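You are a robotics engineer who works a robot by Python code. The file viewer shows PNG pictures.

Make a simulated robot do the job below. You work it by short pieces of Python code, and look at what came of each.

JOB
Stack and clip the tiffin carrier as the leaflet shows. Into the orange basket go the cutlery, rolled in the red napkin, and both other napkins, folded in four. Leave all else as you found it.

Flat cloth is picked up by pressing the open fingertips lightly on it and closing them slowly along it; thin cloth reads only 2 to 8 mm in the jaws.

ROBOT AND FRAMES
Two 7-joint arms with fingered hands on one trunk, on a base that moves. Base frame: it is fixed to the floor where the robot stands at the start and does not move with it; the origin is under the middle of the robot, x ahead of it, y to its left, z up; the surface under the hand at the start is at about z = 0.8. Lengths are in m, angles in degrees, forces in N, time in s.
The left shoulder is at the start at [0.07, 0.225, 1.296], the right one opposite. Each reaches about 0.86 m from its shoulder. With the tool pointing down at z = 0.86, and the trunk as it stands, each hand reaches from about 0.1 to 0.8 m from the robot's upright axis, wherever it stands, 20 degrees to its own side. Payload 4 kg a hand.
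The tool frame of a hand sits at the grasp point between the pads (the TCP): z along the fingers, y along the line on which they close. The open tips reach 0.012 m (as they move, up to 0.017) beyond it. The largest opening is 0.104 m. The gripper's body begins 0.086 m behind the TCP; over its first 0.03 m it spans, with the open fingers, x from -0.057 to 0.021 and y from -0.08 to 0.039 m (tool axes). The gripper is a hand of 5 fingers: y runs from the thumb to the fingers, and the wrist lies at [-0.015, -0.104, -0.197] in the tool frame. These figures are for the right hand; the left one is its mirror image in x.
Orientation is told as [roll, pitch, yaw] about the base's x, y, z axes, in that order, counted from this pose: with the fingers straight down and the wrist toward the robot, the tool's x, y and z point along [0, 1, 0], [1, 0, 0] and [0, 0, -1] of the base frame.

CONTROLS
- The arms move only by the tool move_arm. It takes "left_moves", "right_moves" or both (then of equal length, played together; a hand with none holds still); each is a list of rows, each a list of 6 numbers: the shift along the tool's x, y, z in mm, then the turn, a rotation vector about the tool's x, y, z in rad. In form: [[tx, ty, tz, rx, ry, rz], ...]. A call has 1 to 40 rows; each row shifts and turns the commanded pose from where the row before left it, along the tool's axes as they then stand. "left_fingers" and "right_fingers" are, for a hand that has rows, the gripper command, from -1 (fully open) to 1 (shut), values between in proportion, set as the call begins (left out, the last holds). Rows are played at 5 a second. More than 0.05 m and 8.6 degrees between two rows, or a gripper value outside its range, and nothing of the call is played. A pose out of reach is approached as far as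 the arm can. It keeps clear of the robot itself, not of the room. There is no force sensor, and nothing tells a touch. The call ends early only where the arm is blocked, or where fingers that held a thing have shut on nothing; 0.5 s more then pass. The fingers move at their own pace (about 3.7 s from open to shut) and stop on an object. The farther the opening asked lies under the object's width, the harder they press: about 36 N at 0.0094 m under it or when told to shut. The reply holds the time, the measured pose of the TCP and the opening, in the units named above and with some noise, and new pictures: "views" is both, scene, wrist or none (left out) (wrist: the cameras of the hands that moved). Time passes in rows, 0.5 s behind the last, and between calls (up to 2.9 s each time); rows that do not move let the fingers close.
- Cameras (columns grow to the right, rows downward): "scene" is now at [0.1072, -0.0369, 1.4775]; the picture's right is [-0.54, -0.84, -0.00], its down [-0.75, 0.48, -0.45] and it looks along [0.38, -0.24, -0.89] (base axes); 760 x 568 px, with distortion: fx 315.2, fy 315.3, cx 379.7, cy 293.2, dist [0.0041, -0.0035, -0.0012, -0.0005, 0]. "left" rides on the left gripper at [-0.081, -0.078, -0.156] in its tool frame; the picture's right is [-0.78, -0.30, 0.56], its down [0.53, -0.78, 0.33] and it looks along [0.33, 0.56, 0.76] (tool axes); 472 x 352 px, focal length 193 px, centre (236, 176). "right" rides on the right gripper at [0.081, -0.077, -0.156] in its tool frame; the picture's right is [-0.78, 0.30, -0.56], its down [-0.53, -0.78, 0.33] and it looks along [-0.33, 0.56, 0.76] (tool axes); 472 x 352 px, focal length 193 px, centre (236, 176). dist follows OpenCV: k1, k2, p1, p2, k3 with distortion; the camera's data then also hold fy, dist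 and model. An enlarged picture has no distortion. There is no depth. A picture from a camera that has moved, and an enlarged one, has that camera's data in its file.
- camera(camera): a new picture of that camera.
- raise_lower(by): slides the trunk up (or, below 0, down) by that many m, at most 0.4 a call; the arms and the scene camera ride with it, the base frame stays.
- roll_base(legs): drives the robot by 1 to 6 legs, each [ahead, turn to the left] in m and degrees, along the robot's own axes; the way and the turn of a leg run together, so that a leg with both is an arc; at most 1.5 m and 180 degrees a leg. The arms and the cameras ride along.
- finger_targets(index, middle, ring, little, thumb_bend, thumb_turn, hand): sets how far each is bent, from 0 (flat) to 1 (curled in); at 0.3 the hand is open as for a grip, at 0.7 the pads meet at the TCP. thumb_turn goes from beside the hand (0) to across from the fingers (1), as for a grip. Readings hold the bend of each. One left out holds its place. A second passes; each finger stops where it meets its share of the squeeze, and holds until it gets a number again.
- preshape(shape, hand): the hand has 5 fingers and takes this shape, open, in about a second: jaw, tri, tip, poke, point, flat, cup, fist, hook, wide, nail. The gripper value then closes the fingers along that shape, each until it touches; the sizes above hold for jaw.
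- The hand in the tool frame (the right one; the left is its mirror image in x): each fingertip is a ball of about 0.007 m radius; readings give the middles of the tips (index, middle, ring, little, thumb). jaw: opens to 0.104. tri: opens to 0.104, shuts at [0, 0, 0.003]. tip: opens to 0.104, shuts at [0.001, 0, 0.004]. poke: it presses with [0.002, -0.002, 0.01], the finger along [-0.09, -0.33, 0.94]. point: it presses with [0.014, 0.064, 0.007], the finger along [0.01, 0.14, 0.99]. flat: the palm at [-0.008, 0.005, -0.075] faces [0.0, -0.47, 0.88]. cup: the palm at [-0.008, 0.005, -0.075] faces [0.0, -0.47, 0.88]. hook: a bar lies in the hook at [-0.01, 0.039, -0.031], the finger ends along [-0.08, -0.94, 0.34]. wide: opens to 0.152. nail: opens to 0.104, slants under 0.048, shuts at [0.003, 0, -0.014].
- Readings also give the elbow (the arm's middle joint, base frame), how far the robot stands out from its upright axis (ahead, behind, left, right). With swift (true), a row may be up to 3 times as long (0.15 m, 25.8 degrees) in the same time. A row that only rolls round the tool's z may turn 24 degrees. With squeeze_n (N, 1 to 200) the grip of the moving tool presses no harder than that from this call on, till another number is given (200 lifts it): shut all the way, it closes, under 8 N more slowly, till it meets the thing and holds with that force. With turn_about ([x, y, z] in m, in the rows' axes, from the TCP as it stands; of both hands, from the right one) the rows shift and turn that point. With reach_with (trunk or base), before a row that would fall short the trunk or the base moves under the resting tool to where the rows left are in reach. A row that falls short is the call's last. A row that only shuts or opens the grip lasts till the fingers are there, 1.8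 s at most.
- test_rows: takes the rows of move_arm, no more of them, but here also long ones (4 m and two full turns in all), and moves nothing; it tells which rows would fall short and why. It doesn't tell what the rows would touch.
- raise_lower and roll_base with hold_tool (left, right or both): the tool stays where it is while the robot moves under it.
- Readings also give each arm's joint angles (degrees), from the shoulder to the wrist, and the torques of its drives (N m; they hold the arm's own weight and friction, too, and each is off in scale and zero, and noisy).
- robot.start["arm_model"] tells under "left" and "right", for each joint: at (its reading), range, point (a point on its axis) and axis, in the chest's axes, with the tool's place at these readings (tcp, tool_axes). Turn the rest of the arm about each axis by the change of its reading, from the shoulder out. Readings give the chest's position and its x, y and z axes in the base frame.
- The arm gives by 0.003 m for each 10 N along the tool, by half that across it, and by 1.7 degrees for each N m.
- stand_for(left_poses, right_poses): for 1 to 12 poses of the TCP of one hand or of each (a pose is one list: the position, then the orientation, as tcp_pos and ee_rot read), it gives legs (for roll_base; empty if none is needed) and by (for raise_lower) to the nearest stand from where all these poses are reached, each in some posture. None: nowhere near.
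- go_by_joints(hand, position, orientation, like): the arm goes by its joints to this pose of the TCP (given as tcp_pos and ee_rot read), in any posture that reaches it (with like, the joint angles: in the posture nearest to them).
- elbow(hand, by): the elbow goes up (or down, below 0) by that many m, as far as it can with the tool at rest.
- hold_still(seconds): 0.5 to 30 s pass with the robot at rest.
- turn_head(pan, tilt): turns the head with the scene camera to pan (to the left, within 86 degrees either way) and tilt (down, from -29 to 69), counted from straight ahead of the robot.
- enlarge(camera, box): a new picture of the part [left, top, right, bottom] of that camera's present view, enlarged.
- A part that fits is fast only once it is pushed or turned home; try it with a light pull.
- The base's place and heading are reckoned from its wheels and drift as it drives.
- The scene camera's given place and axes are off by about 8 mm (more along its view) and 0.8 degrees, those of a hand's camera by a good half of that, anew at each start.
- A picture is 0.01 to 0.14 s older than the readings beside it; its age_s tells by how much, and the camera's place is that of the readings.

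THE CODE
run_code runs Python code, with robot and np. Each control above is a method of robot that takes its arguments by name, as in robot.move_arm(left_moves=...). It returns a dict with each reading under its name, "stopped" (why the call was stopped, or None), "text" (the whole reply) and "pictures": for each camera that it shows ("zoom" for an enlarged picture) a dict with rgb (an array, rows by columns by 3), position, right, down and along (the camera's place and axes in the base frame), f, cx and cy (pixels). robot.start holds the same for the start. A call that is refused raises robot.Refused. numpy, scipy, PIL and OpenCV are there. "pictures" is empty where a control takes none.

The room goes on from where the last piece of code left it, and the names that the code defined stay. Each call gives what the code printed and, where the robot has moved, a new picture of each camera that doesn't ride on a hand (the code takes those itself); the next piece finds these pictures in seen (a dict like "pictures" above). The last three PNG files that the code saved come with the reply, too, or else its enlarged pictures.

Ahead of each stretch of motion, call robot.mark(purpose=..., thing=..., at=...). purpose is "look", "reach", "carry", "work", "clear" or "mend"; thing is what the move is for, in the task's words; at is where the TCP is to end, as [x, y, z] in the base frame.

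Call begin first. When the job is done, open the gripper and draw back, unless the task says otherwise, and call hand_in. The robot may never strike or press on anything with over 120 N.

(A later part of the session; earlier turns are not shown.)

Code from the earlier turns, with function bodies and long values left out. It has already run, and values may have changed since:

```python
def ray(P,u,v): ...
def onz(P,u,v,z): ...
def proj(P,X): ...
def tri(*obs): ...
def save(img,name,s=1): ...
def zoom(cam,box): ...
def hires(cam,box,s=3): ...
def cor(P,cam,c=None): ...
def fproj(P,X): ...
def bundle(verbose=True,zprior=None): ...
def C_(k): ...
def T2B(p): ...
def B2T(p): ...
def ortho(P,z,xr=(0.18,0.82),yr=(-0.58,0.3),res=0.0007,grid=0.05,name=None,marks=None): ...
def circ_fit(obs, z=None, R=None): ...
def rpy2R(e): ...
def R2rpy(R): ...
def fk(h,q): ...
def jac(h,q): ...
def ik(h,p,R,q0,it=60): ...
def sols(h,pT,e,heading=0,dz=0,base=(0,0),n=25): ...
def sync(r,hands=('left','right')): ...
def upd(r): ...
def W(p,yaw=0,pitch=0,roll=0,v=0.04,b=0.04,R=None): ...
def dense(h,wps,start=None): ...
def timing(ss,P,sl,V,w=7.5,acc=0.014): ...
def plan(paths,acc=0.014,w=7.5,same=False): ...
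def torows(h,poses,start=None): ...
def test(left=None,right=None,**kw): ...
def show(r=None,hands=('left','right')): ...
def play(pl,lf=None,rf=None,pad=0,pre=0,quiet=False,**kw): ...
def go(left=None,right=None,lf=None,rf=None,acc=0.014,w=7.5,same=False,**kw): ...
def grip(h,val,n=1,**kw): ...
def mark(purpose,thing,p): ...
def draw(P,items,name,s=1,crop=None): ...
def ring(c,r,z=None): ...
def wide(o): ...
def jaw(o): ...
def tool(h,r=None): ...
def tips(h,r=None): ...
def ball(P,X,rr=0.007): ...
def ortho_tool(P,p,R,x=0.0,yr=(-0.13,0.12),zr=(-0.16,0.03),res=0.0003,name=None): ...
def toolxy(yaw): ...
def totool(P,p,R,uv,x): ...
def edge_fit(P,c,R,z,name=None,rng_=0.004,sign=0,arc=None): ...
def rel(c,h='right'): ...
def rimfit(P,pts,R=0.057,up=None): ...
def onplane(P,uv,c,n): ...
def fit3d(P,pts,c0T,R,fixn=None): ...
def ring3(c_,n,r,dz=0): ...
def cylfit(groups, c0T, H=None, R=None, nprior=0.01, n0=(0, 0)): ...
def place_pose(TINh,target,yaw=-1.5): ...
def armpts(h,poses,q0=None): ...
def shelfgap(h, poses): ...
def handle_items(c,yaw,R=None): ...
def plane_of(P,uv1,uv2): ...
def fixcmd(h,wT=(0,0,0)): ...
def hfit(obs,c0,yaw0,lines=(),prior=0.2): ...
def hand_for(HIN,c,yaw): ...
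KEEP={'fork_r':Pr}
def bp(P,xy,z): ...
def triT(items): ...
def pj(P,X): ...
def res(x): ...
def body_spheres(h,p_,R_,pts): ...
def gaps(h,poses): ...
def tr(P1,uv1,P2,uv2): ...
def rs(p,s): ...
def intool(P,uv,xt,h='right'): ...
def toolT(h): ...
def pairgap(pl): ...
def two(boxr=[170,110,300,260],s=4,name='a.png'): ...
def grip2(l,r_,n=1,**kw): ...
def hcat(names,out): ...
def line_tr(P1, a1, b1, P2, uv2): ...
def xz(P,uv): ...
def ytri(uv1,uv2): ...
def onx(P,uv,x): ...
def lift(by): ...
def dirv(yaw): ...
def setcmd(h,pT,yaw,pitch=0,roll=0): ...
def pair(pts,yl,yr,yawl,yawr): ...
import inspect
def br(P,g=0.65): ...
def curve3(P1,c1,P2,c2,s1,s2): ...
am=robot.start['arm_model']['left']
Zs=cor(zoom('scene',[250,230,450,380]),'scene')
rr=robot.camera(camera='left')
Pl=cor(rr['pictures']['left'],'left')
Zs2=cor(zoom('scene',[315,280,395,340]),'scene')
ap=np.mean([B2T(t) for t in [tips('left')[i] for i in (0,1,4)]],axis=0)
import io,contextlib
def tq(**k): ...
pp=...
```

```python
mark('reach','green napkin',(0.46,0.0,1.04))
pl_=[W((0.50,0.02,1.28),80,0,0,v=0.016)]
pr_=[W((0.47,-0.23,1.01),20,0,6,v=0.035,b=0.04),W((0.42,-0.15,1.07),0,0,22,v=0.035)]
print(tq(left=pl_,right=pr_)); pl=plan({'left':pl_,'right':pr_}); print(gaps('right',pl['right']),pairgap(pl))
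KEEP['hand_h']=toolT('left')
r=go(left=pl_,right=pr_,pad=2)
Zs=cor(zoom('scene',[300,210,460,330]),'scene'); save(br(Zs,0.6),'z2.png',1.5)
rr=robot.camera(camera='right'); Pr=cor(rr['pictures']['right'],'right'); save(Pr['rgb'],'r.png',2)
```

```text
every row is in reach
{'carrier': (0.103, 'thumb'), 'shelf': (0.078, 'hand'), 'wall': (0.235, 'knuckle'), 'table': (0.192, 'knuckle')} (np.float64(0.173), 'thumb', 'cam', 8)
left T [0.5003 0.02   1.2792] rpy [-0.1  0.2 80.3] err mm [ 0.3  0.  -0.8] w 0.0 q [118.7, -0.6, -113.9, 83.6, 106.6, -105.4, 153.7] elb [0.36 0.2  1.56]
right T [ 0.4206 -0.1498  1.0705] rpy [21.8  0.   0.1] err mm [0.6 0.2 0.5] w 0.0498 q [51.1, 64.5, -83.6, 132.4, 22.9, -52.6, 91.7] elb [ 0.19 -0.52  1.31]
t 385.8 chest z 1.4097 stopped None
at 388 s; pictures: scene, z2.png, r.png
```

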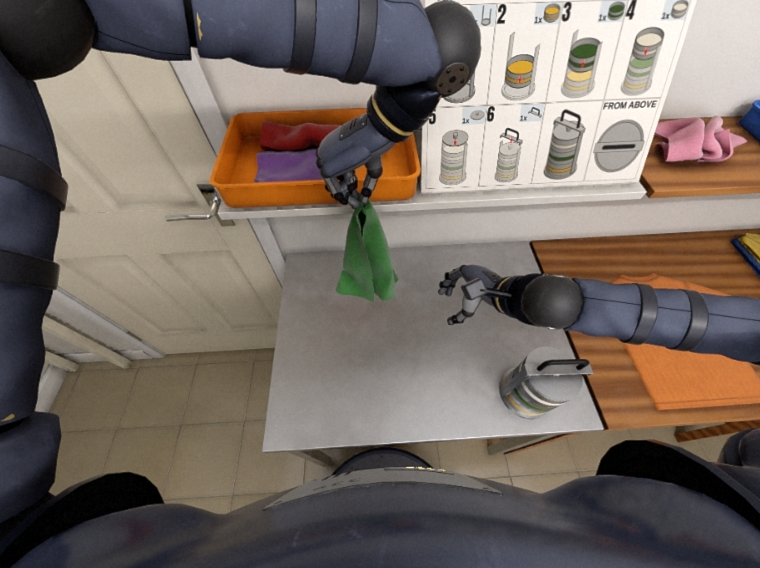

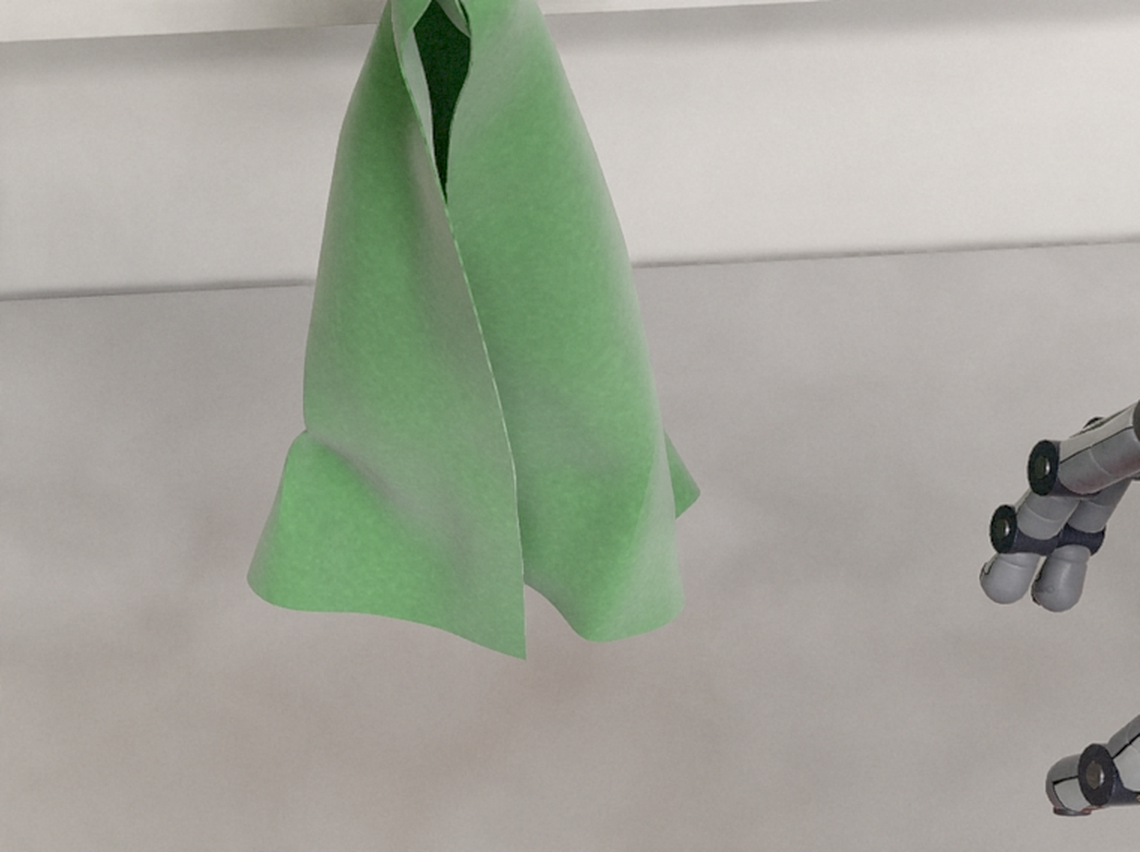

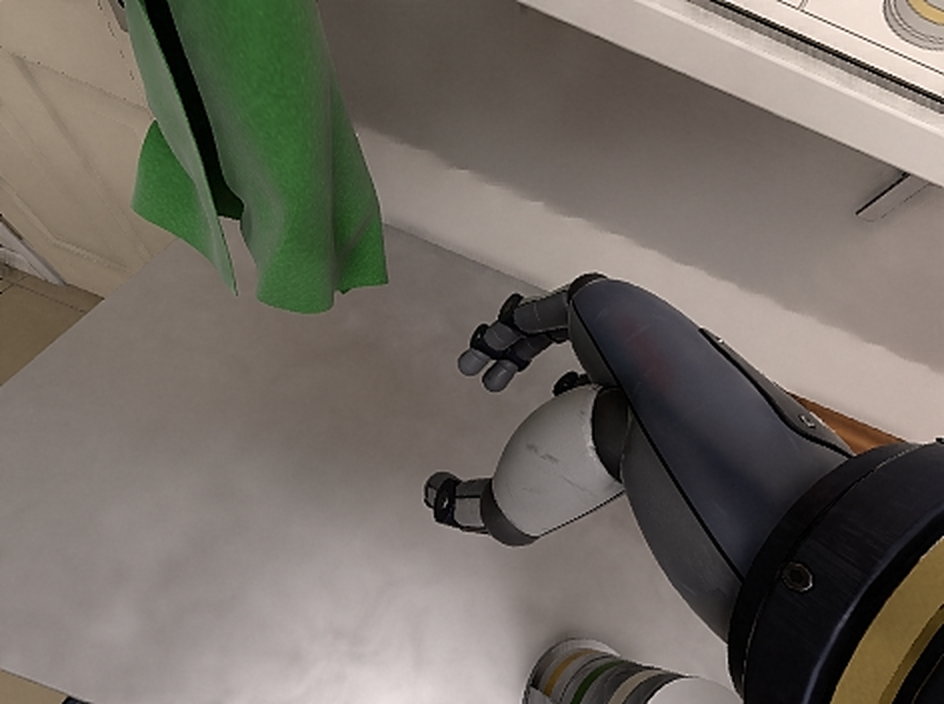

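```python
Zr=cor(zoom('right',[55,60,195,165]),'right'); save(br(Zr,0.6),'z.png',2)
Zs=cor(zoom('scene',[330,255,402,309]),'scene'); save(br(Zs,0.6),'z2.png',1.5)
```

```text
at 388 s; pictures: z.png, z2.png
```

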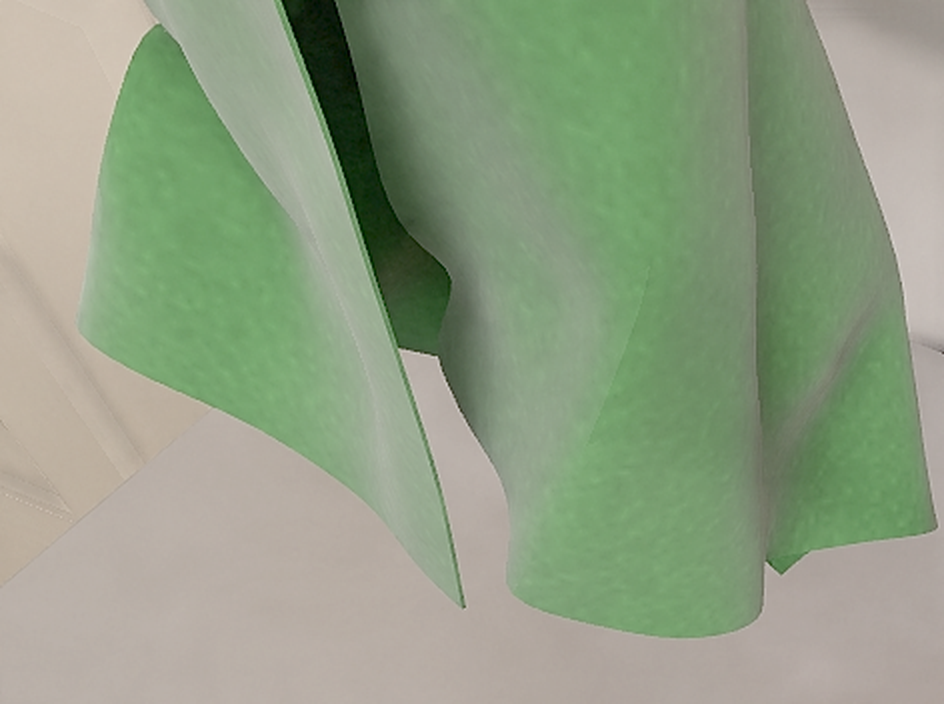

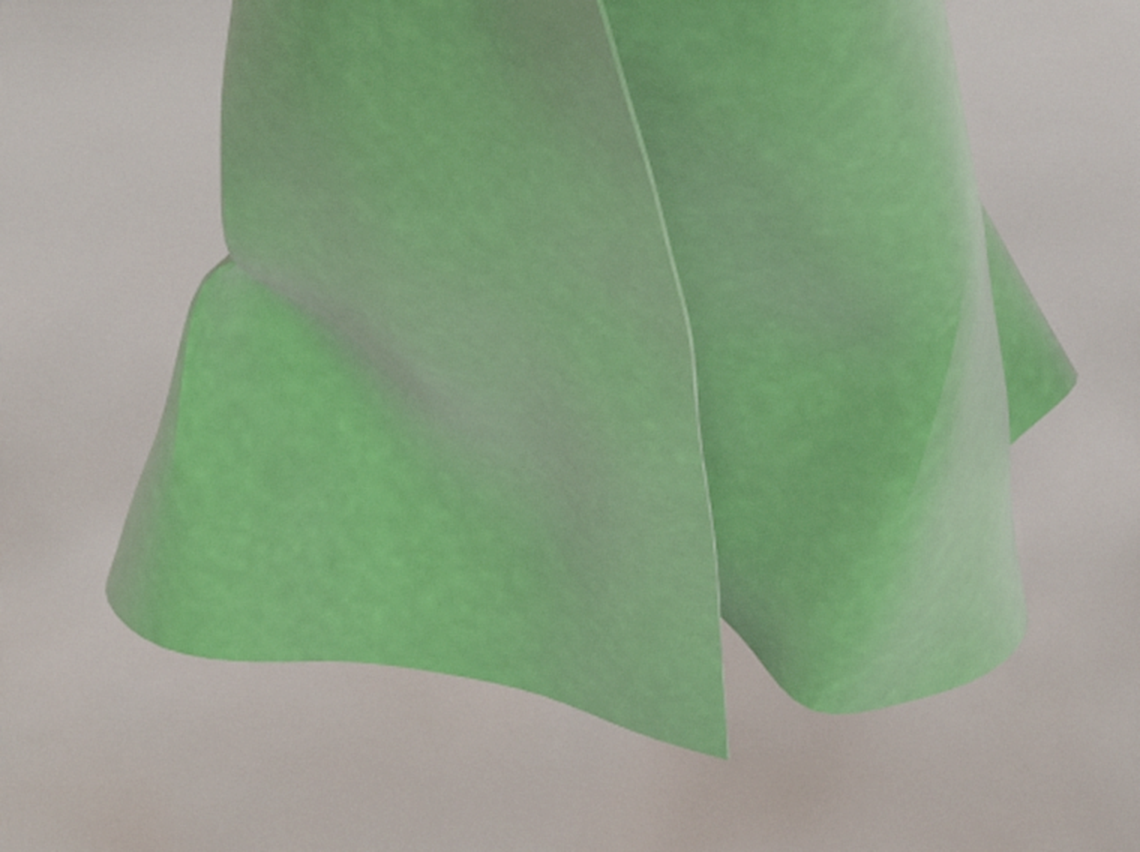

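```python
Bt=tr(Zs,(728/1.5,759/1.5),Zr,(465/2,608/2)); print('B',Bt)
print('vertical edge')
ve=curve3(Zs,[(720,620),(708,490),(692,340),(655,190)],Zr,[(465,608),(452,540),(430,455),(405,370),(375,270),(340,170),(305,70),(280,0)],1.5,2)
print('bottom edge')
be=curve3(Zs,[(640,735),(550,698),(450,672),(340,661),(230,660)],Zr,[(465,608),(425,570),(390,528),(362,498),(300,455),(220,410),(150,380),(90,345)],1.5,2)
print('lobe rim')
lr=curve3(Zs,[(725,620),(760,660),(800,702),(850,712),(930,697),(1000,668)],Zr,[(440,360),(460,410),(495,465),(508,510),(507,575),(520,597),(580,620),(680,637),(740,630),(760,610)],1.5,2)
print('D',np.round(B2T(onz(Zr,781/2,574/2,0.92)),3))
```

```text
B (array([ 0.451 , -0.006 ,  1.0411]), np.float64(1.2))
vertical edge
(720, 620) [ 0.4557 -0.0059  1.0672] 0.2 [439. 490.]
(708, 490) [ 0.4588 -0.0052  1.093 ] 0.0 [399. 349.]
(692, 340) [ 0.4611 -0.0041  1.1222] 0.1 [334. 153.]
(655, 190) [ 0.468  -0.      1.1388] 5.3 [280.   0.]
bottom edge
(640, 735) [0.4574 0.0054 1.0367] 0.0 [432. 577.]
(550, 698) [0.4627 0.0172 1.039 ] 0.0 [385. 523.]
(450, 672) [0.4664 0.0304 1.0411] 0.0 [326. 473.]
(340, 661) [0.4691 0.0451 1.041 ] 0.0 [259. 432.]
(230, 660) [0.4753 0.0607 1.0329] 0.0 [220. 410.]
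lobe rim
(725, 620) [ 0.5331 -0.0079  0.9434] 0.0 [751. 619.]
(760, 660) [ 0.4594 -0.011   1.0509] 0.0 [507. 553.]
(800, 702) [ 0.4541 -0.0159  1.0485] 0.0 [519. 595.]
(850, 712) [ 0.4576 -0.0227  1.0406] 1.3 [578. 619.]
(930, 697) [ 0.4464 -0.0323  1.0613] 0.6 [570. 616.]
(1000, 668) [ 0.4313 -0.0394  1.0918] 0.0 [510. 580.]
D [0.567 0.002 0.92 ]
at 388 s; pictures: none, as the robot has not moved
```

```python
def wrist_of(w_,h='right'):
    return B2T(w_['p']+w_['R']@np.array([-0.015 if h=='right' else 0.015,-0.104,-0.197]))
for yaw,roll in [(-28,135),(-28,120),(-28,105),(-40,120),(-45,105),(-45,90),(-55,70)]:
    w1=W((0.43,-0.05,1.0),yaw,0,roll,v=0.04,b=0.02); w2=W((0.462,0.008,1.055),yaw,0,roll,v=0.02)
    pp=[w1,w2]; pl=plan({'right':pp})['right']
    print(yaw,roll,len(pl),np.round(wrist_of(w2),3),tq(right=pp),gaps('right',pl))
```

```text
-28 135 22 [ 0.31  -0.057  0.905] every row is in reach {'carrier': (0.009, 'forearm'), 'shelf': (0.108, 'hand'), 'wall': (0.306, 'knuckle'), 'table': (0.018, 'forearm')}
-28 120 20 [ 0.294 -0.087  0.944] every row is in reach {'carrier': (0.022, 'forearm'), 'shelf': (0.108, 'hand'), 'wall': (0.314, 'knuckle'), 'table': (0.057, 'forearm')}
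-28 105 19 [ 0.283 -0.108  0.99 ] every row is in reach {'carrier': (0.038, 'forearm'), 'shelf': (0.108, 'hand'), 'wall': (0.321, 'knuckle'), 'table': (0.102, 'forearm')}
-40 120 21 [ 0.277 -0.05   0.944] every row is in reach {'carrier': (0.044, 'forearm'), 'shelf': (0.108, 'hand'), 'wall': (0.321, 'knuckle'), 'table': (0.055, 'forearm')}
-45 105 19 [ 0.257 -0.05   0.99 ] every row is in reach {'carrier': (0.066, 'forearm'), 'shelf': (0.108, 'hand'), 'wall': (0.335, 'knuckle'), 'table': (0.102, 'forearm')}
-45 90 18 [ 0.249 -0.058  1.04 ] every row is in reach {'carrier': (0.08, 'forearm'), 'shelf': (0.108, 'hand'), 'wall': (0.337, 'knuckle'), 'table': (0.147, 'knuckle'), 'ik': False}
-55 70 17 [ 0.247 -0.016  1.108] every row is in reach {'carrier': (0.099, 'forearm'), 'shelf': (0.109, 'hand'), 'wall': (0.337, 'knuckle'), 'table': (0.167, 'knuckle')}
at 388 s; pictures: scene
```

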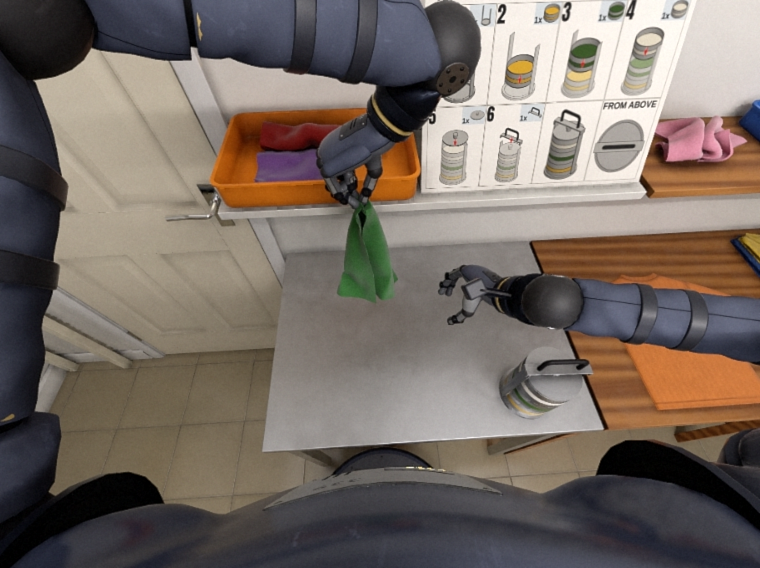

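```python
for dy,dz in [(0.06,0.05),(0.08,0.06)]:
  for yaw,roll in [(-42,110),(-36,115)]:
    pl_=[W((0.50,0.02+dy,1.28+dz),80,0,0,v=0.008)]
    P=np.array([0.459,0.010+dy,1.056+dz]); zh=np.array([-np.sin(np.radians(yaw)),np.cos(np.radians(yaw)),0])
    pre=P-0.065*zh-np.array([0,0,0.04])
    pr_=[W((0.405,-0.07,1.085),yaw*0.5,0,65,v=0.04,b=0.05),W(pre,yaw,0,roll,v=0.04)]
    pl=plan({'left':pl_,'right':pr_})
    print(dy,dz,yaw,roll,len(pl['right']),tq(left=pl_,right=pr_),'|',tq(right=pr_+[W(P,yaw,0,roll,v=0.02)]),gaps('right',pl['right']),gaps('left',pl['left'])['shelf'],pairgap(pl))
```

```text
0.06 0.05 -42 110 16 every row is in reach | every row is in reach {'carrier': (0.107, 'forearm'), 'shelf': (0.108, 'hand'), 'wall': (0.338, 'knuckle'), 'table': (0.145, 'forearm')} (0.069, 'knuckle') (np.float64(0.176), 'thumb', 'cam', 0)
0.06 0.05 -36 115 16 every row is in reach | every row is in reach {'carrier': (0.097, 'forearm'), 'shelf': (0.108, 'hand'), 'wall': (0.338, 'knuckle'), 'table': (0.13, 'forearm')} (0.069, 'knuckle') (np.float64(0.176), 'thumb', 'cam', 0)
0.08 0.06 -42 110 16 every row is in reach | every row is in reach {'carrier': (0.109, 'forearm'), 'shelf': (0.108, 'hand'), 'wall': (0.338, 'knuckle'), 'table': (0.155, 'forearm'), 'ik': False} (0.069, 'knuckle') (np.float64(0.177), 'thumb', 'cam', 0)
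0.08 0.06 -36 115 16 every row is in reach | every row is in reach {'carrier': (0.101, 'forearm'), 'shelf': (0.108, 'hand'), 'wall': (0.338, 'knuckle'), 'table': (0.14, 'forearm')} (0.069, 'knuckle') (np.float64(0.177), 'thumb', 'cam', 0)
at 388 s; pictures: scene
```

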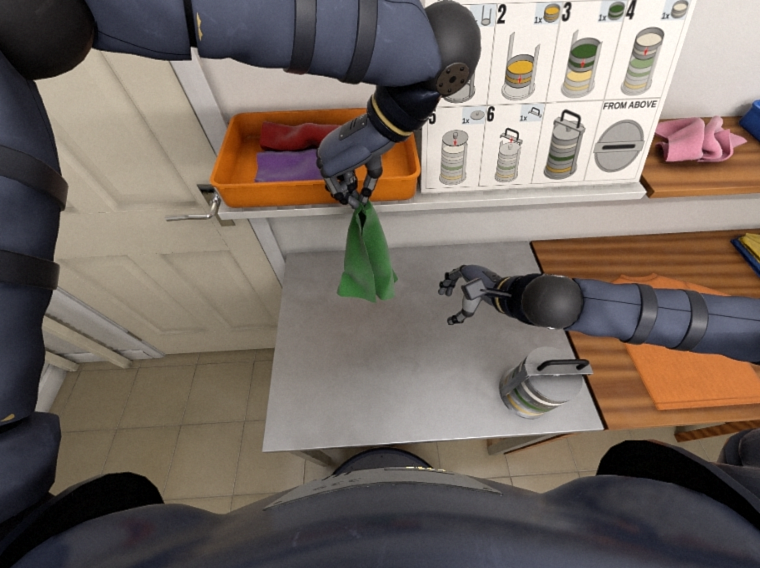

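```python
yaw,roll=-38,113
pl_=[W((0.497,0.08,1.33),80,0,0,v=0.008)]
P=np.array([0.456,0.070,1.106]); zh=np.array([-np.sin(np.radians(yaw)),np.cos(np.radians(yaw)),0])
pre=P-0.055*zh-np.array([0,0,0.045])
pr_=[W((0.40,-0.075,1.08),yaw*0.5,0,66,v=0.04,b=0.05),W(pre,yaw,0,roll,v=0.04)]
print(tq(left=pl_,right=pr_))
mark('reach','green napkin',P)
r=go(left=pl_,right=pr_,rf=jaw(0.036))
print([np.round(B2T(t),4) for t in tips('right')])
Zs=cor(zoom('scene',[270,220,430,340]),'scene'); save(br(Zs,0.6),'z2.png',1.5)
rr=robot.camera(camera='right'); Pr=cor(rr['pictures']['right'],'right'); save(Pr['rgb'],'r.png',2)
```

```text
every row is in reach
left T [0.4969 0.0801 1.3291] rpy [-0.1  0.2 80.3] err mm [-0.1  0.1 -0.9] w 0.0 q [127.7, 8.4, -116.6, 91.1, 109.6, -105.0, 148.7] elb [0.34 0.25 1.6 ]
right T [0.422  0.0266 1.0606] rpy [112.9  -0.2 -38. ] err mm [-0.1 -0.1 -0.4] w 0.037 q [-8.0, 8.9, -47.3, 84.3, 45.6, 49.6, 58.5] elb [ 0.04 -0.26  1.08]
t 394.0 chest z 1.4096 stopped None
[array([0.4412, 0.0107, 1.071 ]), array([0.4463, 0.0172, 1.054 ]), array([ 0.3905, -0.0028,  1.0163]), array([ 0.3897, -0.0027,  1.0026]), array([0.4034, 0.045 , 1.0614])]
at 396 s; pictures: scene, z2.png, r.png
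```

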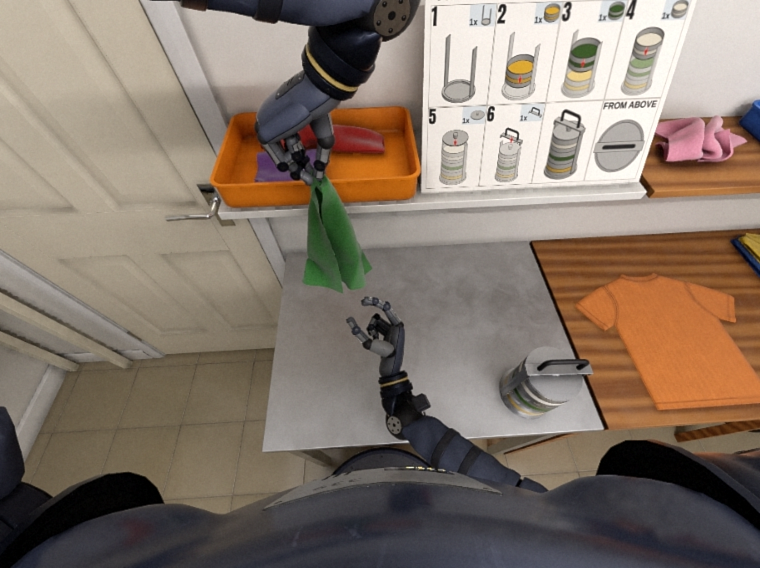

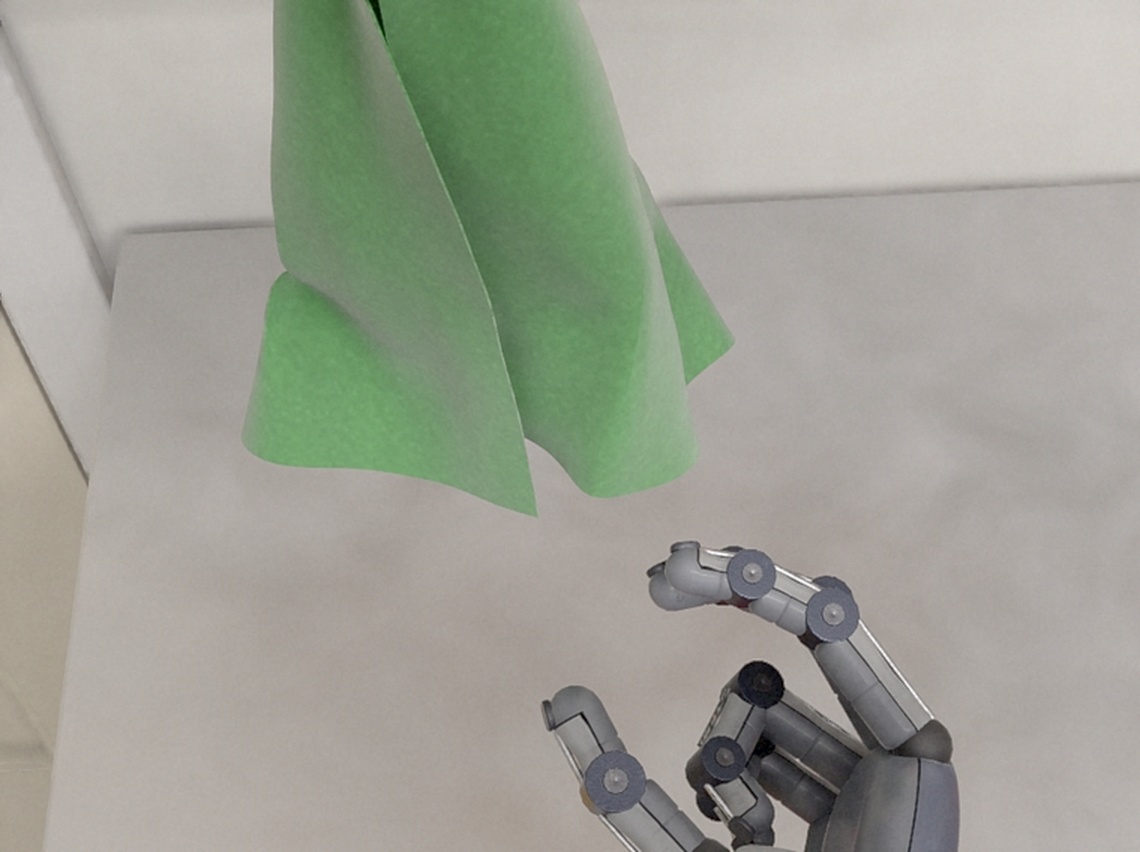

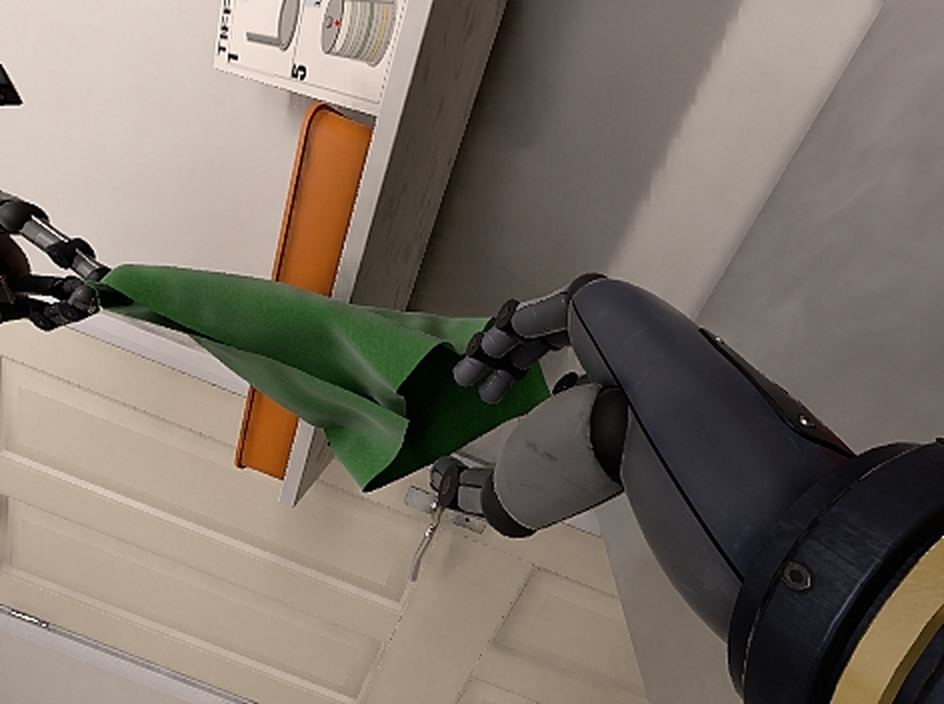

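```python
Zr=cor(zoom('right',[160,155,280,245]),'right'); save(br(Zr,0.45),'z.png',2)
Zs=cor(zoom('scene',[300,250,372,304]),'scene'); save(br(Zs,0.6),'z2.png',1.5)
```

```text
at 397 s; pictures: z.png, z2.png
```

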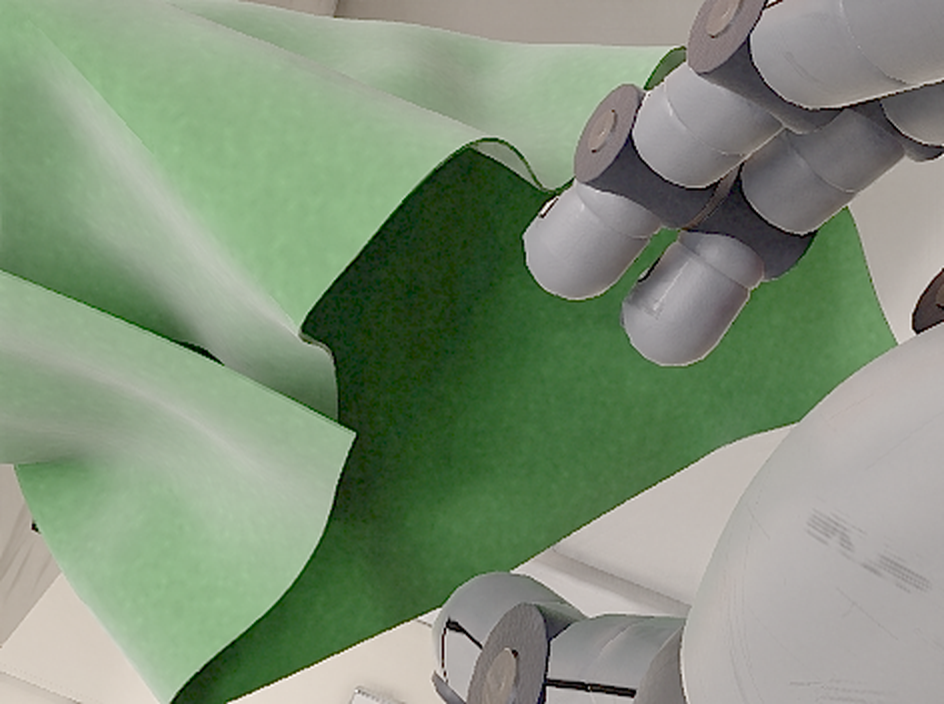

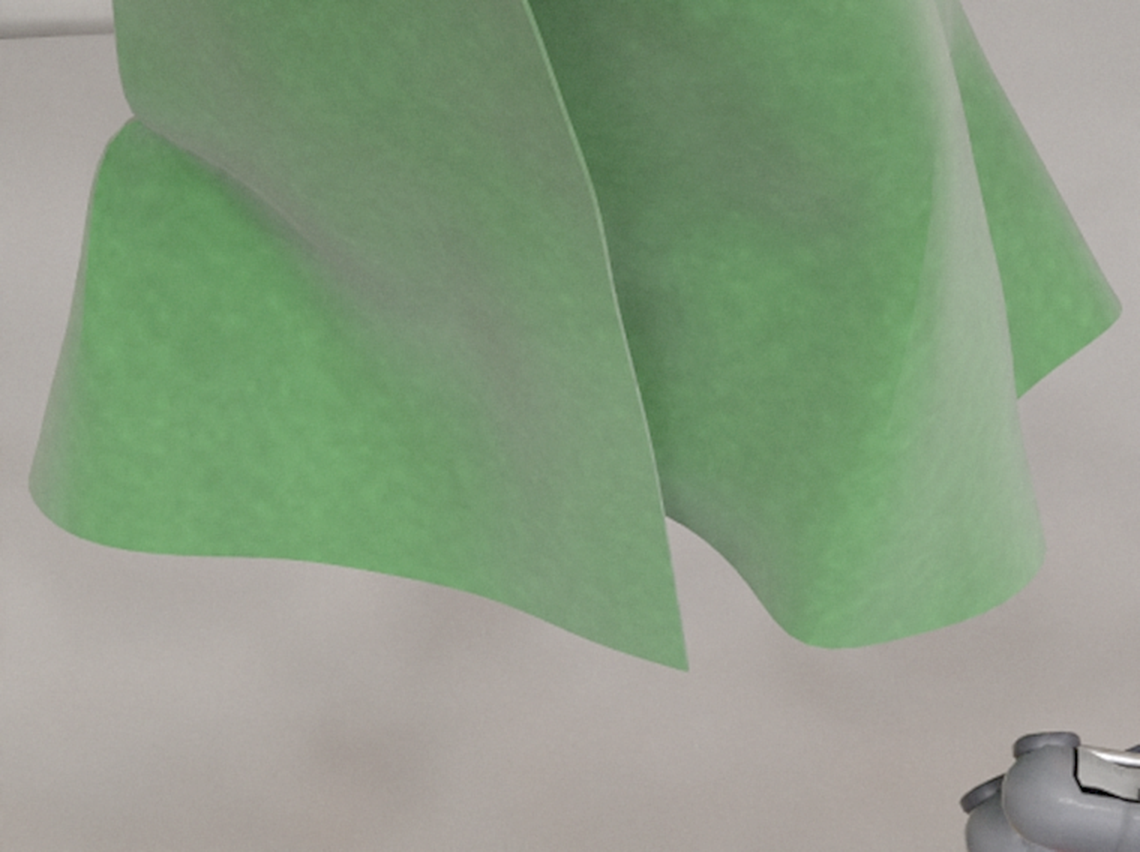

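```python
Bt=tr(Zs,(689/1.5,671/1.5),Zr,(356/2,434/2)); print('B',Bt)
print('vertical edge')
ve=curve3(Zs,[(665,520),(635,380),(597,205)],Zr,[(356,434),(220,362),(100,312),(0,270)],1.5,2)
print('bottom edge')
be=curve3(Zs,[(590,640),(490,597),(390,573),(280,560)],Zr,[(356,434),(340,480),(325,535),(300,575),(270,608),(210,662),(172,700)],1.5,2)
print('lobe rim')
lr=curve3(Zs,[(667,516),(700,533),(735,568),(770,612),(800,640),(840,648),(900,640),(960,620),(1010,596),(1038,570)],Zr,[(339,420),(338,390),(333,355),(320,343),(302,335),(310,312),(350,265),(400,205),(440,165),(470,143),(495,139)],1.5,2)
print('index tip check',tr(Zs,(1045/1.5,800/1.5),Zr,(570/2,252/2)),B2T(tips('right')[0]))
```

```text
B (array([0.45  , 0.0561, 1.09  ]), np.float64(1.1))
vertical edge
(665, 520) [0.4572 0.0571 1.1121] 0.1 [229. 367.]
(635, 380) [0.4589 0.0575 1.1389] 0.0 [ 69. 299.]
(597, 205) [0.471  0.062  1.1548] 4.3 [  0. 270.]
bottom edge
(590, 640) [0.4549 0.0689 1.0902] 0.1 [337. 491.]
(490, 597) [0.4622 0.0814 1.0901] 0.0 [326. 531.]
(390, 573) [0.4654 0.0936 1.092 ] 0.1 [299. 576.]
(280, 560) [0.4648 0.1065 1.097 ] 0.0 [247. 628.]
lobe rim
(667, 516) [0.4679 0.0586 1.0974] 0.1 [337. 380.]
(700, 533) [0.4646 0.0543 1.0981] 0.0 [334. 365.]
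(735, 568) [0.4591 0.05   1.0981] 0.0 [333. 356.]
(770, 612) [0.4523 0.0458 1.0982] 0.0 [329. 351.]
(800, 640) [0.4467 0.042  1.1   ] 0.0 [314. 340.]
(840, 648) [0.4443 0.037  1.1015] 0.0 [309. 314.]
(900, 640) [0.4466 0.0299 1.0991] 0.0 [346. 270.]
(960, 620) [0.4506 0.0226 1.0965] 0.0 [386. 222.]
(1010, 596) [0.4554 0.0165 1.0939] 0.1 [425. 180.]
(1038, 570) [0.4607 0.0129 1.0914] 0.0 [457. 153.]
index tip check (array([0.4398, 0.013 , 1.0711]), np.float64(1.6)) [0.4412 0.0107 1.071 ]
at 397 s; pictures: none, as the robot has not moved
```

```python
B0=np.array([0.450,0.056,0.0]); sv=np.array([0.46,0.888,0]); nv=np.array([0.888,-0.46,0])
def Rt(yaw,pitch,roll):
    R=W((0.4,0,1),yaw,pitch,roll)['R']
    return np.array([B2T(R[:,i])-B2T(np.zeros(3)) for i in range(3)]).T
def tcp_for(tip,yaw,pitch,roll,off):
    return np.array(tip)-Rt(yaw,pitch,roll)@np.array(off)
print(r['right_fingertips'])
YAW,ROLL=-45,100
o=0.085; off=(0.006,o/2+0.007,0.004)
tip0=B0+0.016*sv+0.0075*nv+np.array([0,0,1.070])
p0=tcp_for(tip0,YAW,0,ROLL,off); print(tip0,p0)
pp=[W(p0,YAW,0,ROLL,v=0.008)]
print(tq(right=pp+[W(p0+np.array([0,0,0.04]),YAW,0,ROLL)]))
r=go(right=pp,rf=jaw(o),pad=2)
print([np.round(B2T(t),4) for t in tips('right')])
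Zr=cor(zoom('right',[170,110,310,215]),'right'); save(br(Zr,0.5),'z.png',2)
Zs=cor(zoom('scene',[300,255,396,327]),'scene'); save(br(Zs,0.6),'z2.png',1.5)
```

```text
[[0.0098, 0.0249, 0.0033], [-0.0091, 0.0249, 0.0043], [-0.0242, -0.0069, -0.0564], [-0.0367, -0.0076, -0.0622], [-0.0003, -0.026, 0.0031]]
[0.464  0.0668 1.07  ] [0.427  0.0997 1.0634]
every row is in reach
right T [0.427  0.0996 1.0628] rpy [100.3   0.  -45. ] err mm [ 0.1 -0.1 -0.6] w 0.0838 q [-11.5, -4.0, -46.8, 84.9, 55.7, 43.9, 30.0] elb [ 0.02 -0.19  1.09]
t 399.2 chest z 1.4102 stopped None
[array([0.464 , 0.0657, 1.072 ]), array([0.4649, 0.0685, 1.0544]), array([0.386 , 0.0683, 1.0289]), array([0.383 , 0.0664, 1.0156]), array([0.3932, 0.138 , 1.0638])]
at 399 s; pictures: scene, z.png, z2.png
```

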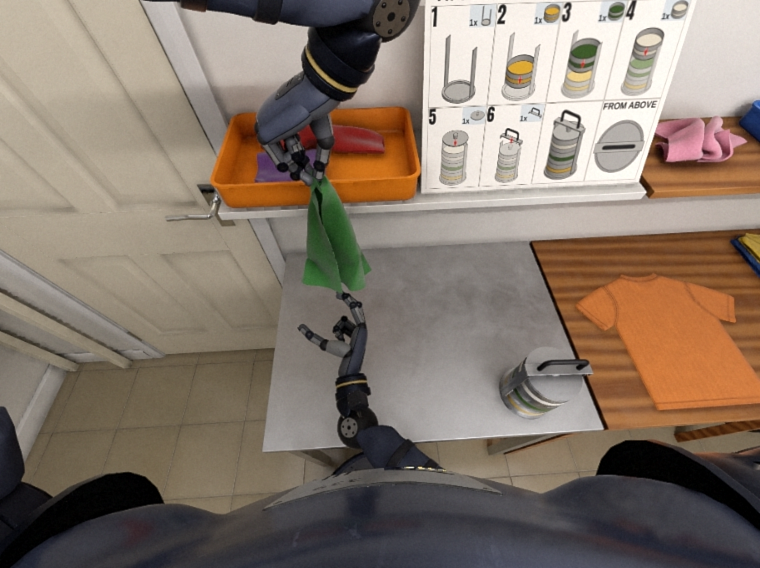

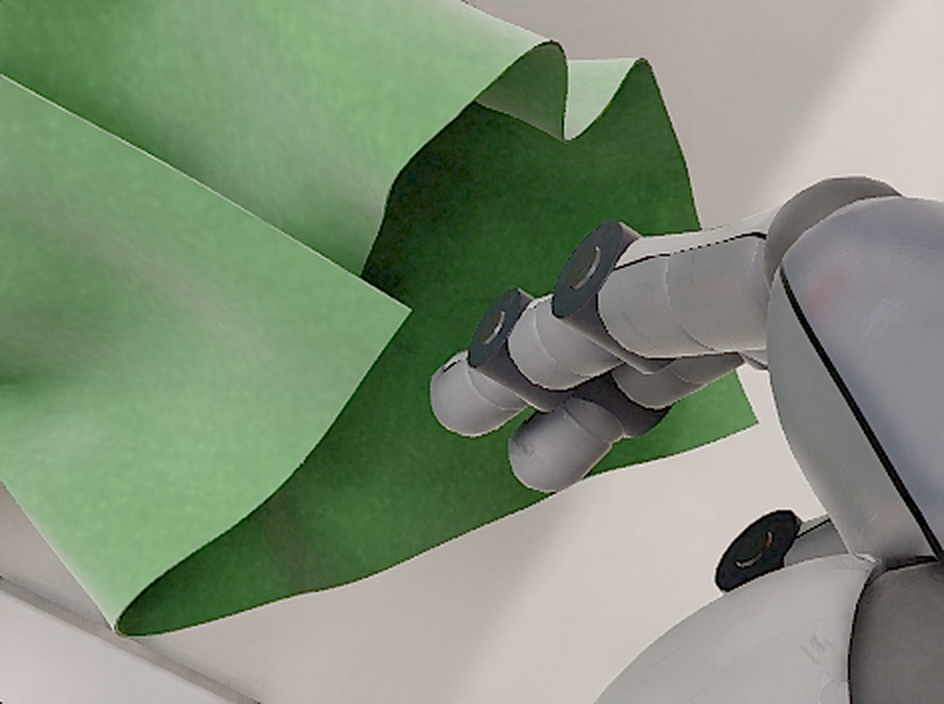

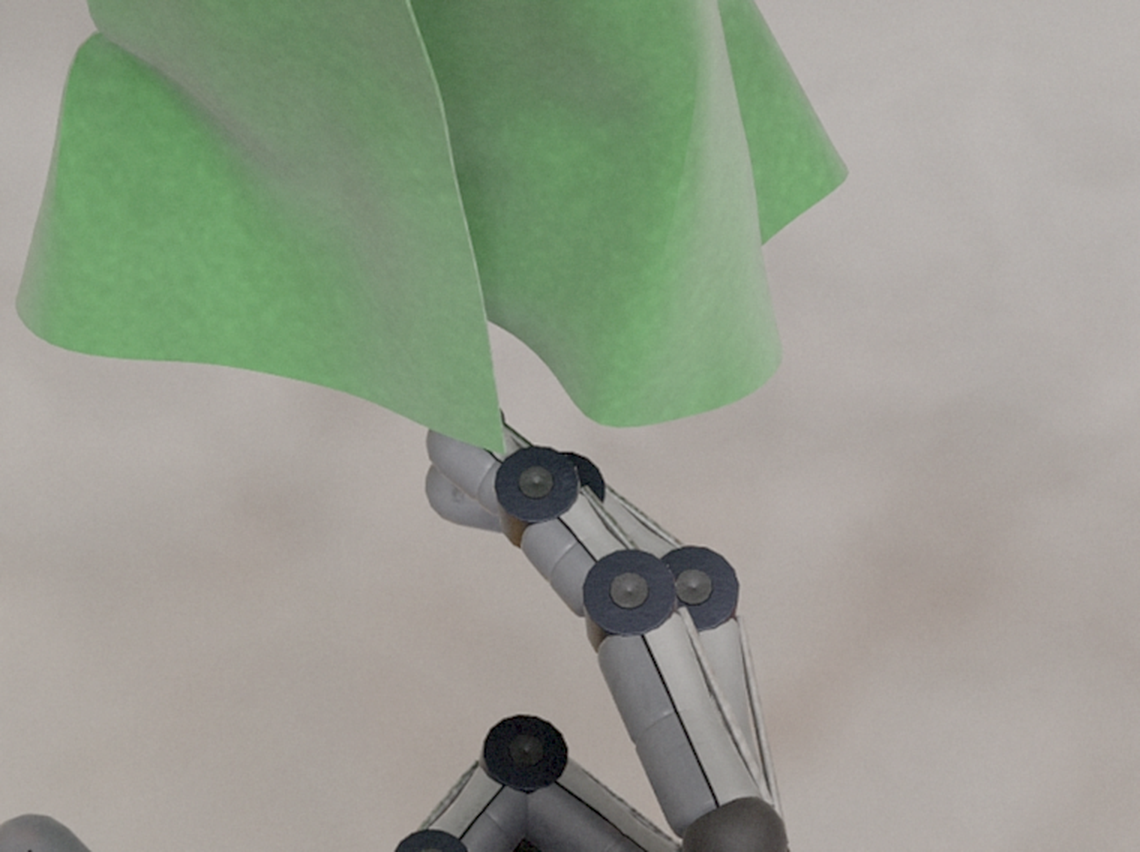

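```python
def sn(p): 
    d=np.array(p)-Bc; return 's %.4f n %.4f z %.4f'%(d@sv,d@nv,p[2])
Bc=tr(Zs,(503/1.5,457/1.5),Zr,(411/2,311/2)); print(Bc); Bc=Bc[0]
for nme,a,b in [('DIP',(535,482),(494,326)),('PIP',(629,590),(587,267)),('tip',(462,445),(470,393))]:
    p,e=tr(Zs,(a[0]/1.5,a[1]/1.5),Zr,(b[0]/2,b[1]/2)); print(nme,np.round(p,4),e,sn(p))
lr=curve3(Zs,[(490,321),(520,335),(550,365),(575,398),(597,422),(620,426),(680,416)],Zr,[(362,275),(378,240),(385,205),(395,178),(412,157),(440,133),(480,97),(520,58)],1.5,2)
for p in lr: print(sn(p))
be=curve3(Zs,[(440,428),(380,400),(300,377)],Zr,[(411,311),(375,362),(335,420),(300,468),(265,502),(200,550)],1.5,2)
for p in be: print('be',sn(p))
ve=curve3(Zs,[(487,320),(468,220),(447,120)],Zr,[(411,311),(300,242),(200,184),(100,130),(0,74)],1.5,2)
for p in ve: print('ve',sn(p))
```

```text
(array([0.4475, 0.0587, 1.0904]), np.float64(0.5))
DIP [0.4501 0.0547 1.0779] 0.5 s -0.0024 n 0.0041 z 1.0779
PIP [0.4299 0.0396 1.0748] 0.3 s -0.0251 n -0.0068 z 1.0748
tip [0.4611 0.0674 1.0736] 1.0 s 0.0140 n 0.0081 z 1.0736
(490, 321) [0.4698 0.0601 1.0977] 0.6 [362. 275.]
(520, 335) [0.4662 0.0553 1.0983] 0.0 [372. 252.]
(550, 365) [0.4589 0.0502 1.0998] 0.0 [381. 224.]
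(575, 398) [0.4511 0.046  1.1014] 0.0 [387. 198.]
(597, 422) [0.4457 0.0424 1.1022] 0.0 [396. 177.]
(620, 426) [0.445  0.0388 1.1016] 0.0 [413. 156.]
(680, 416) [0.4487 0.0292 1.098 ] 0.1 [466. 109.]
s 0.0115 n 0.0192 z 1.0977
s 0.0056 n 0.0182 z 1.0983
s -0.0023 n 0.0140 z 1.0998
s -0.0096 n 0.0090 z 1.1014
s -0.0153 n 0.0059 z 1.1022
s -0.0188 n 0.0069 z 1.1016
s -0.0256 n 0.0146 z 1.0980
(440, 428) [0.4538 0.0693 1.0906] 0.1 [374. 364.]
(380, 400) [0.46   0.0794 1.0905] 0.1 [342. 410.]
(300, 377) [0.465  0.0927 1.0913] 0.0 [299. 469.]
be s 0.0123 n 0.0007 z 1.0906
be s 0.0241 n 0.0016 z 1.0905
be s 0.0382 n -0.0001 z 1.0913
(487, 320) [0.4578 0.0587 1.1154] 0.0 [266. 222.]
(468, 220) [0.4625 0.0593 1.1363] 0.0 [145. 154.]
(447, 120) [0.4652 0.0599 1.1585] 0.0 [14. 82.]
ve s 0.0047 n 0.0091 z 1.1154
ve s 0.0074 n 0.0130 z 1.1363
ve s 0.0092 n 0.0152 z 1.1585
at 399 s; pictures: none, as the robot has not moved
```

```python
ez=np.array([0,0,1.0])
q1=p0+0.0035*nv+0.008*ez; q2=q1+0.013*ez; q3=q2-0.002*nv+0.007*ez; q4=q3+0.010*ez+0.002*sv
pp=[W(q1,YAW,0,ROLL,v=0.006,b=0.003),W(q2,YAW,0,ROLL,v=0.006,b=0.002),W(q3,YAW,0,ROLL,v=0.006,b=0.002),W(q4,YAW,0,ROLL,v=0.006)]
r=go(right=pp)
print([np.round(B2T(t),4) for t in tips('right')])
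Zr=cor(zoom('right',[170,110,310,215]),'right'); save(br(Zr,0.5),'z.png',2)
Zs=cor(zoom('scene',[295,245,391,317]),'scene'); save(br(Zs,0.6),'z2.png',1.5)
```

```text
right T [0.4299 0.1006 1.1014] rpy [100.   -0.2 -45. ] err mm [ 0.7 -0.2  0. ] w 0.0838 q [-8.5, -0.5, -52.5, 92.9, 69.6, 45.5, 16.7] elb [ 0.03 -0.21  1.08]
t 401.1 chest z 1.4103 stopped None
[array([0.4669, 0.0668, 1.1108]), array([0.4678, 0.0694, 1.0932]), array([0.3888, 0.0691, 1.0678]), array([0.3858, 0.0671, 1.0544]), array([0.396 , 0.139 , 1.1022])]
at 401 s; pictures: scene, z.png, z2.png
```

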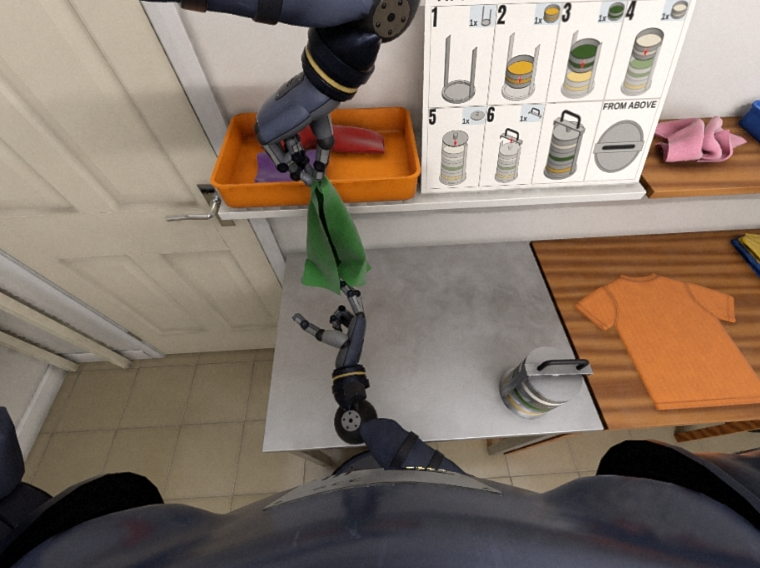

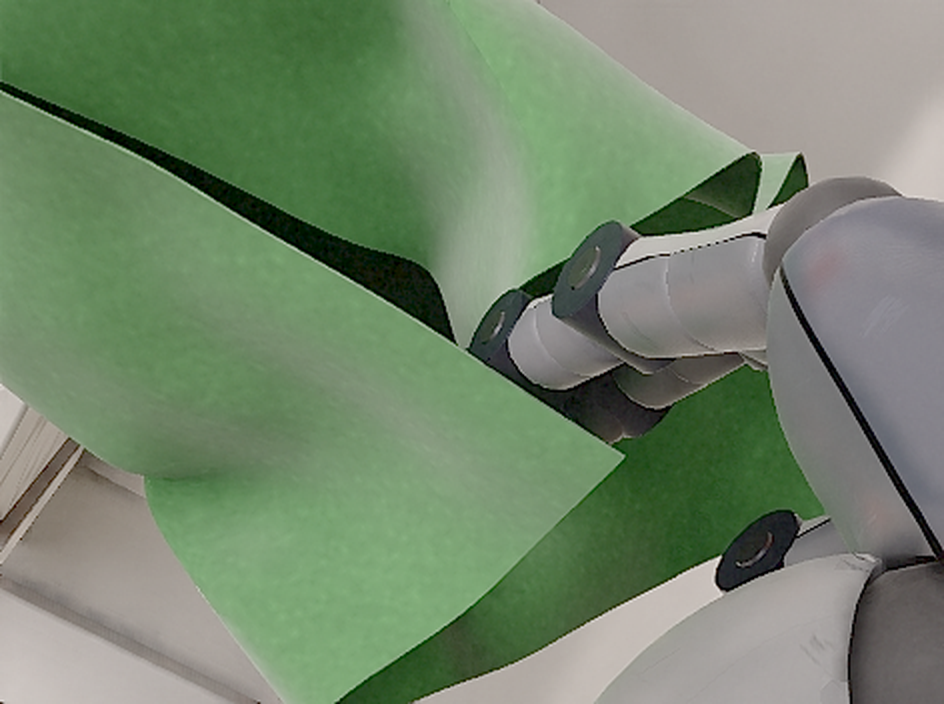

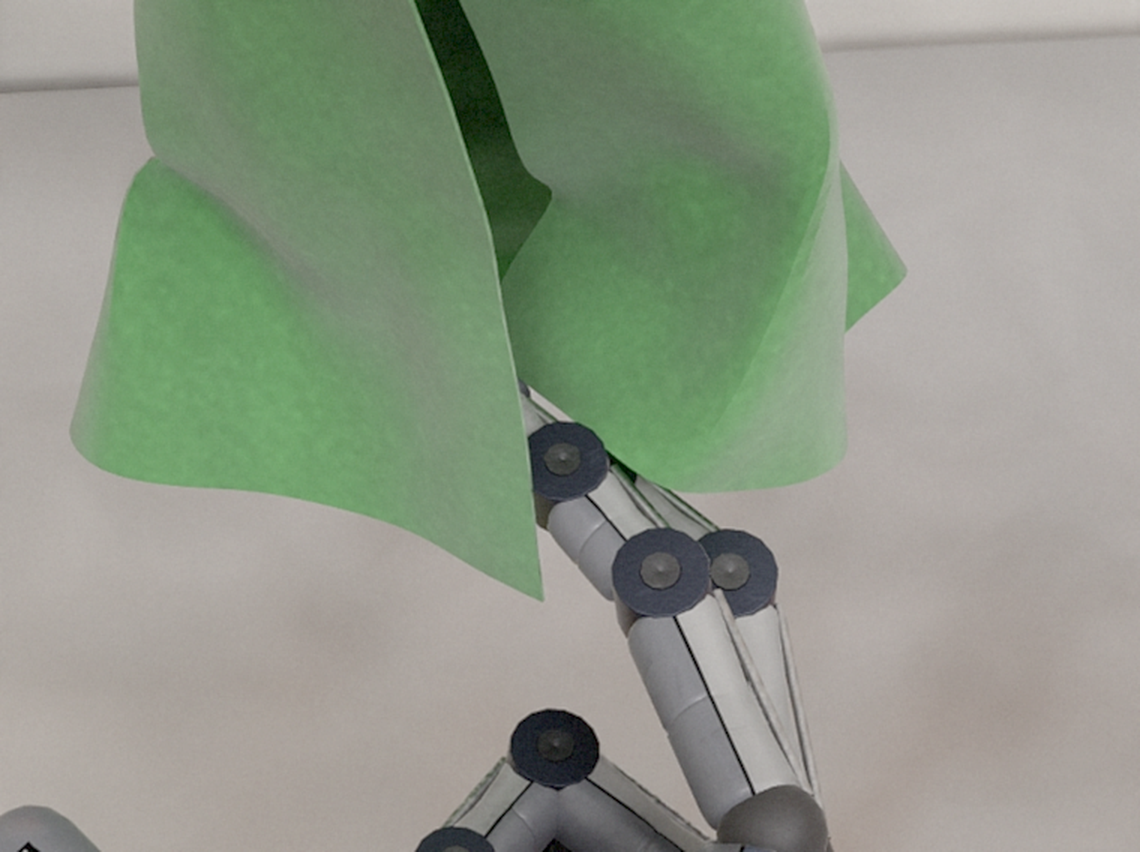

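```python
Bn=tr(Zs,(542/1.5,601/1.5),Zr,(626/2,455/2)); print(Bn, sn(Bn[0]))
yt=Rt(YAW,0,ROLL)[:,1]
q5=q4+0.040*yt-0.003*nv+0.002*ez
r=go(right=[W(q5,YAW,0,ROLL,v=0.0028)],rf=1,squeeze_n=12,pad=2)
print([np.round(B2T(t),4) for t in tips('right')])
Zr=cor(zoom('right',[170,130,310,235]),'right'); save(br(Zr,0.5),'z.png',2)
Zs=cor(zoom('scene',[295,245,391,317]),'scene'); save(br(Zs,0.6),'z2.png',1.5)
```

```text
(array([0.4419, 0.0618, 1.0916]), np.float64(0.7)) s 0.0002 n -0.0064 z 1.0916
right T [0.4553 0.0746 1.1033] rpy [100.   -0.3 -45. ] err mm [ 0.4  0.7 -0.1] w 0.0 q [-6.9, 1.8, -49.0, 94.6, 72.4, 42.0, 16.9] elb [ 0.04 -0.22  1.08]
t 405.0 chest z 1.4103 stopped None
[array([0.458 , 0.0747, 1.1127]), array([0.4618, 0.0777, 1.0952]), array([0.4142, 0.0436, 1.0695]), array([0.4112, 0.041 , 1.0563]), array([0.4506, 0.0846, 1.104 ])]
at 406 s; pictures: scene, z.png, z2.png
```

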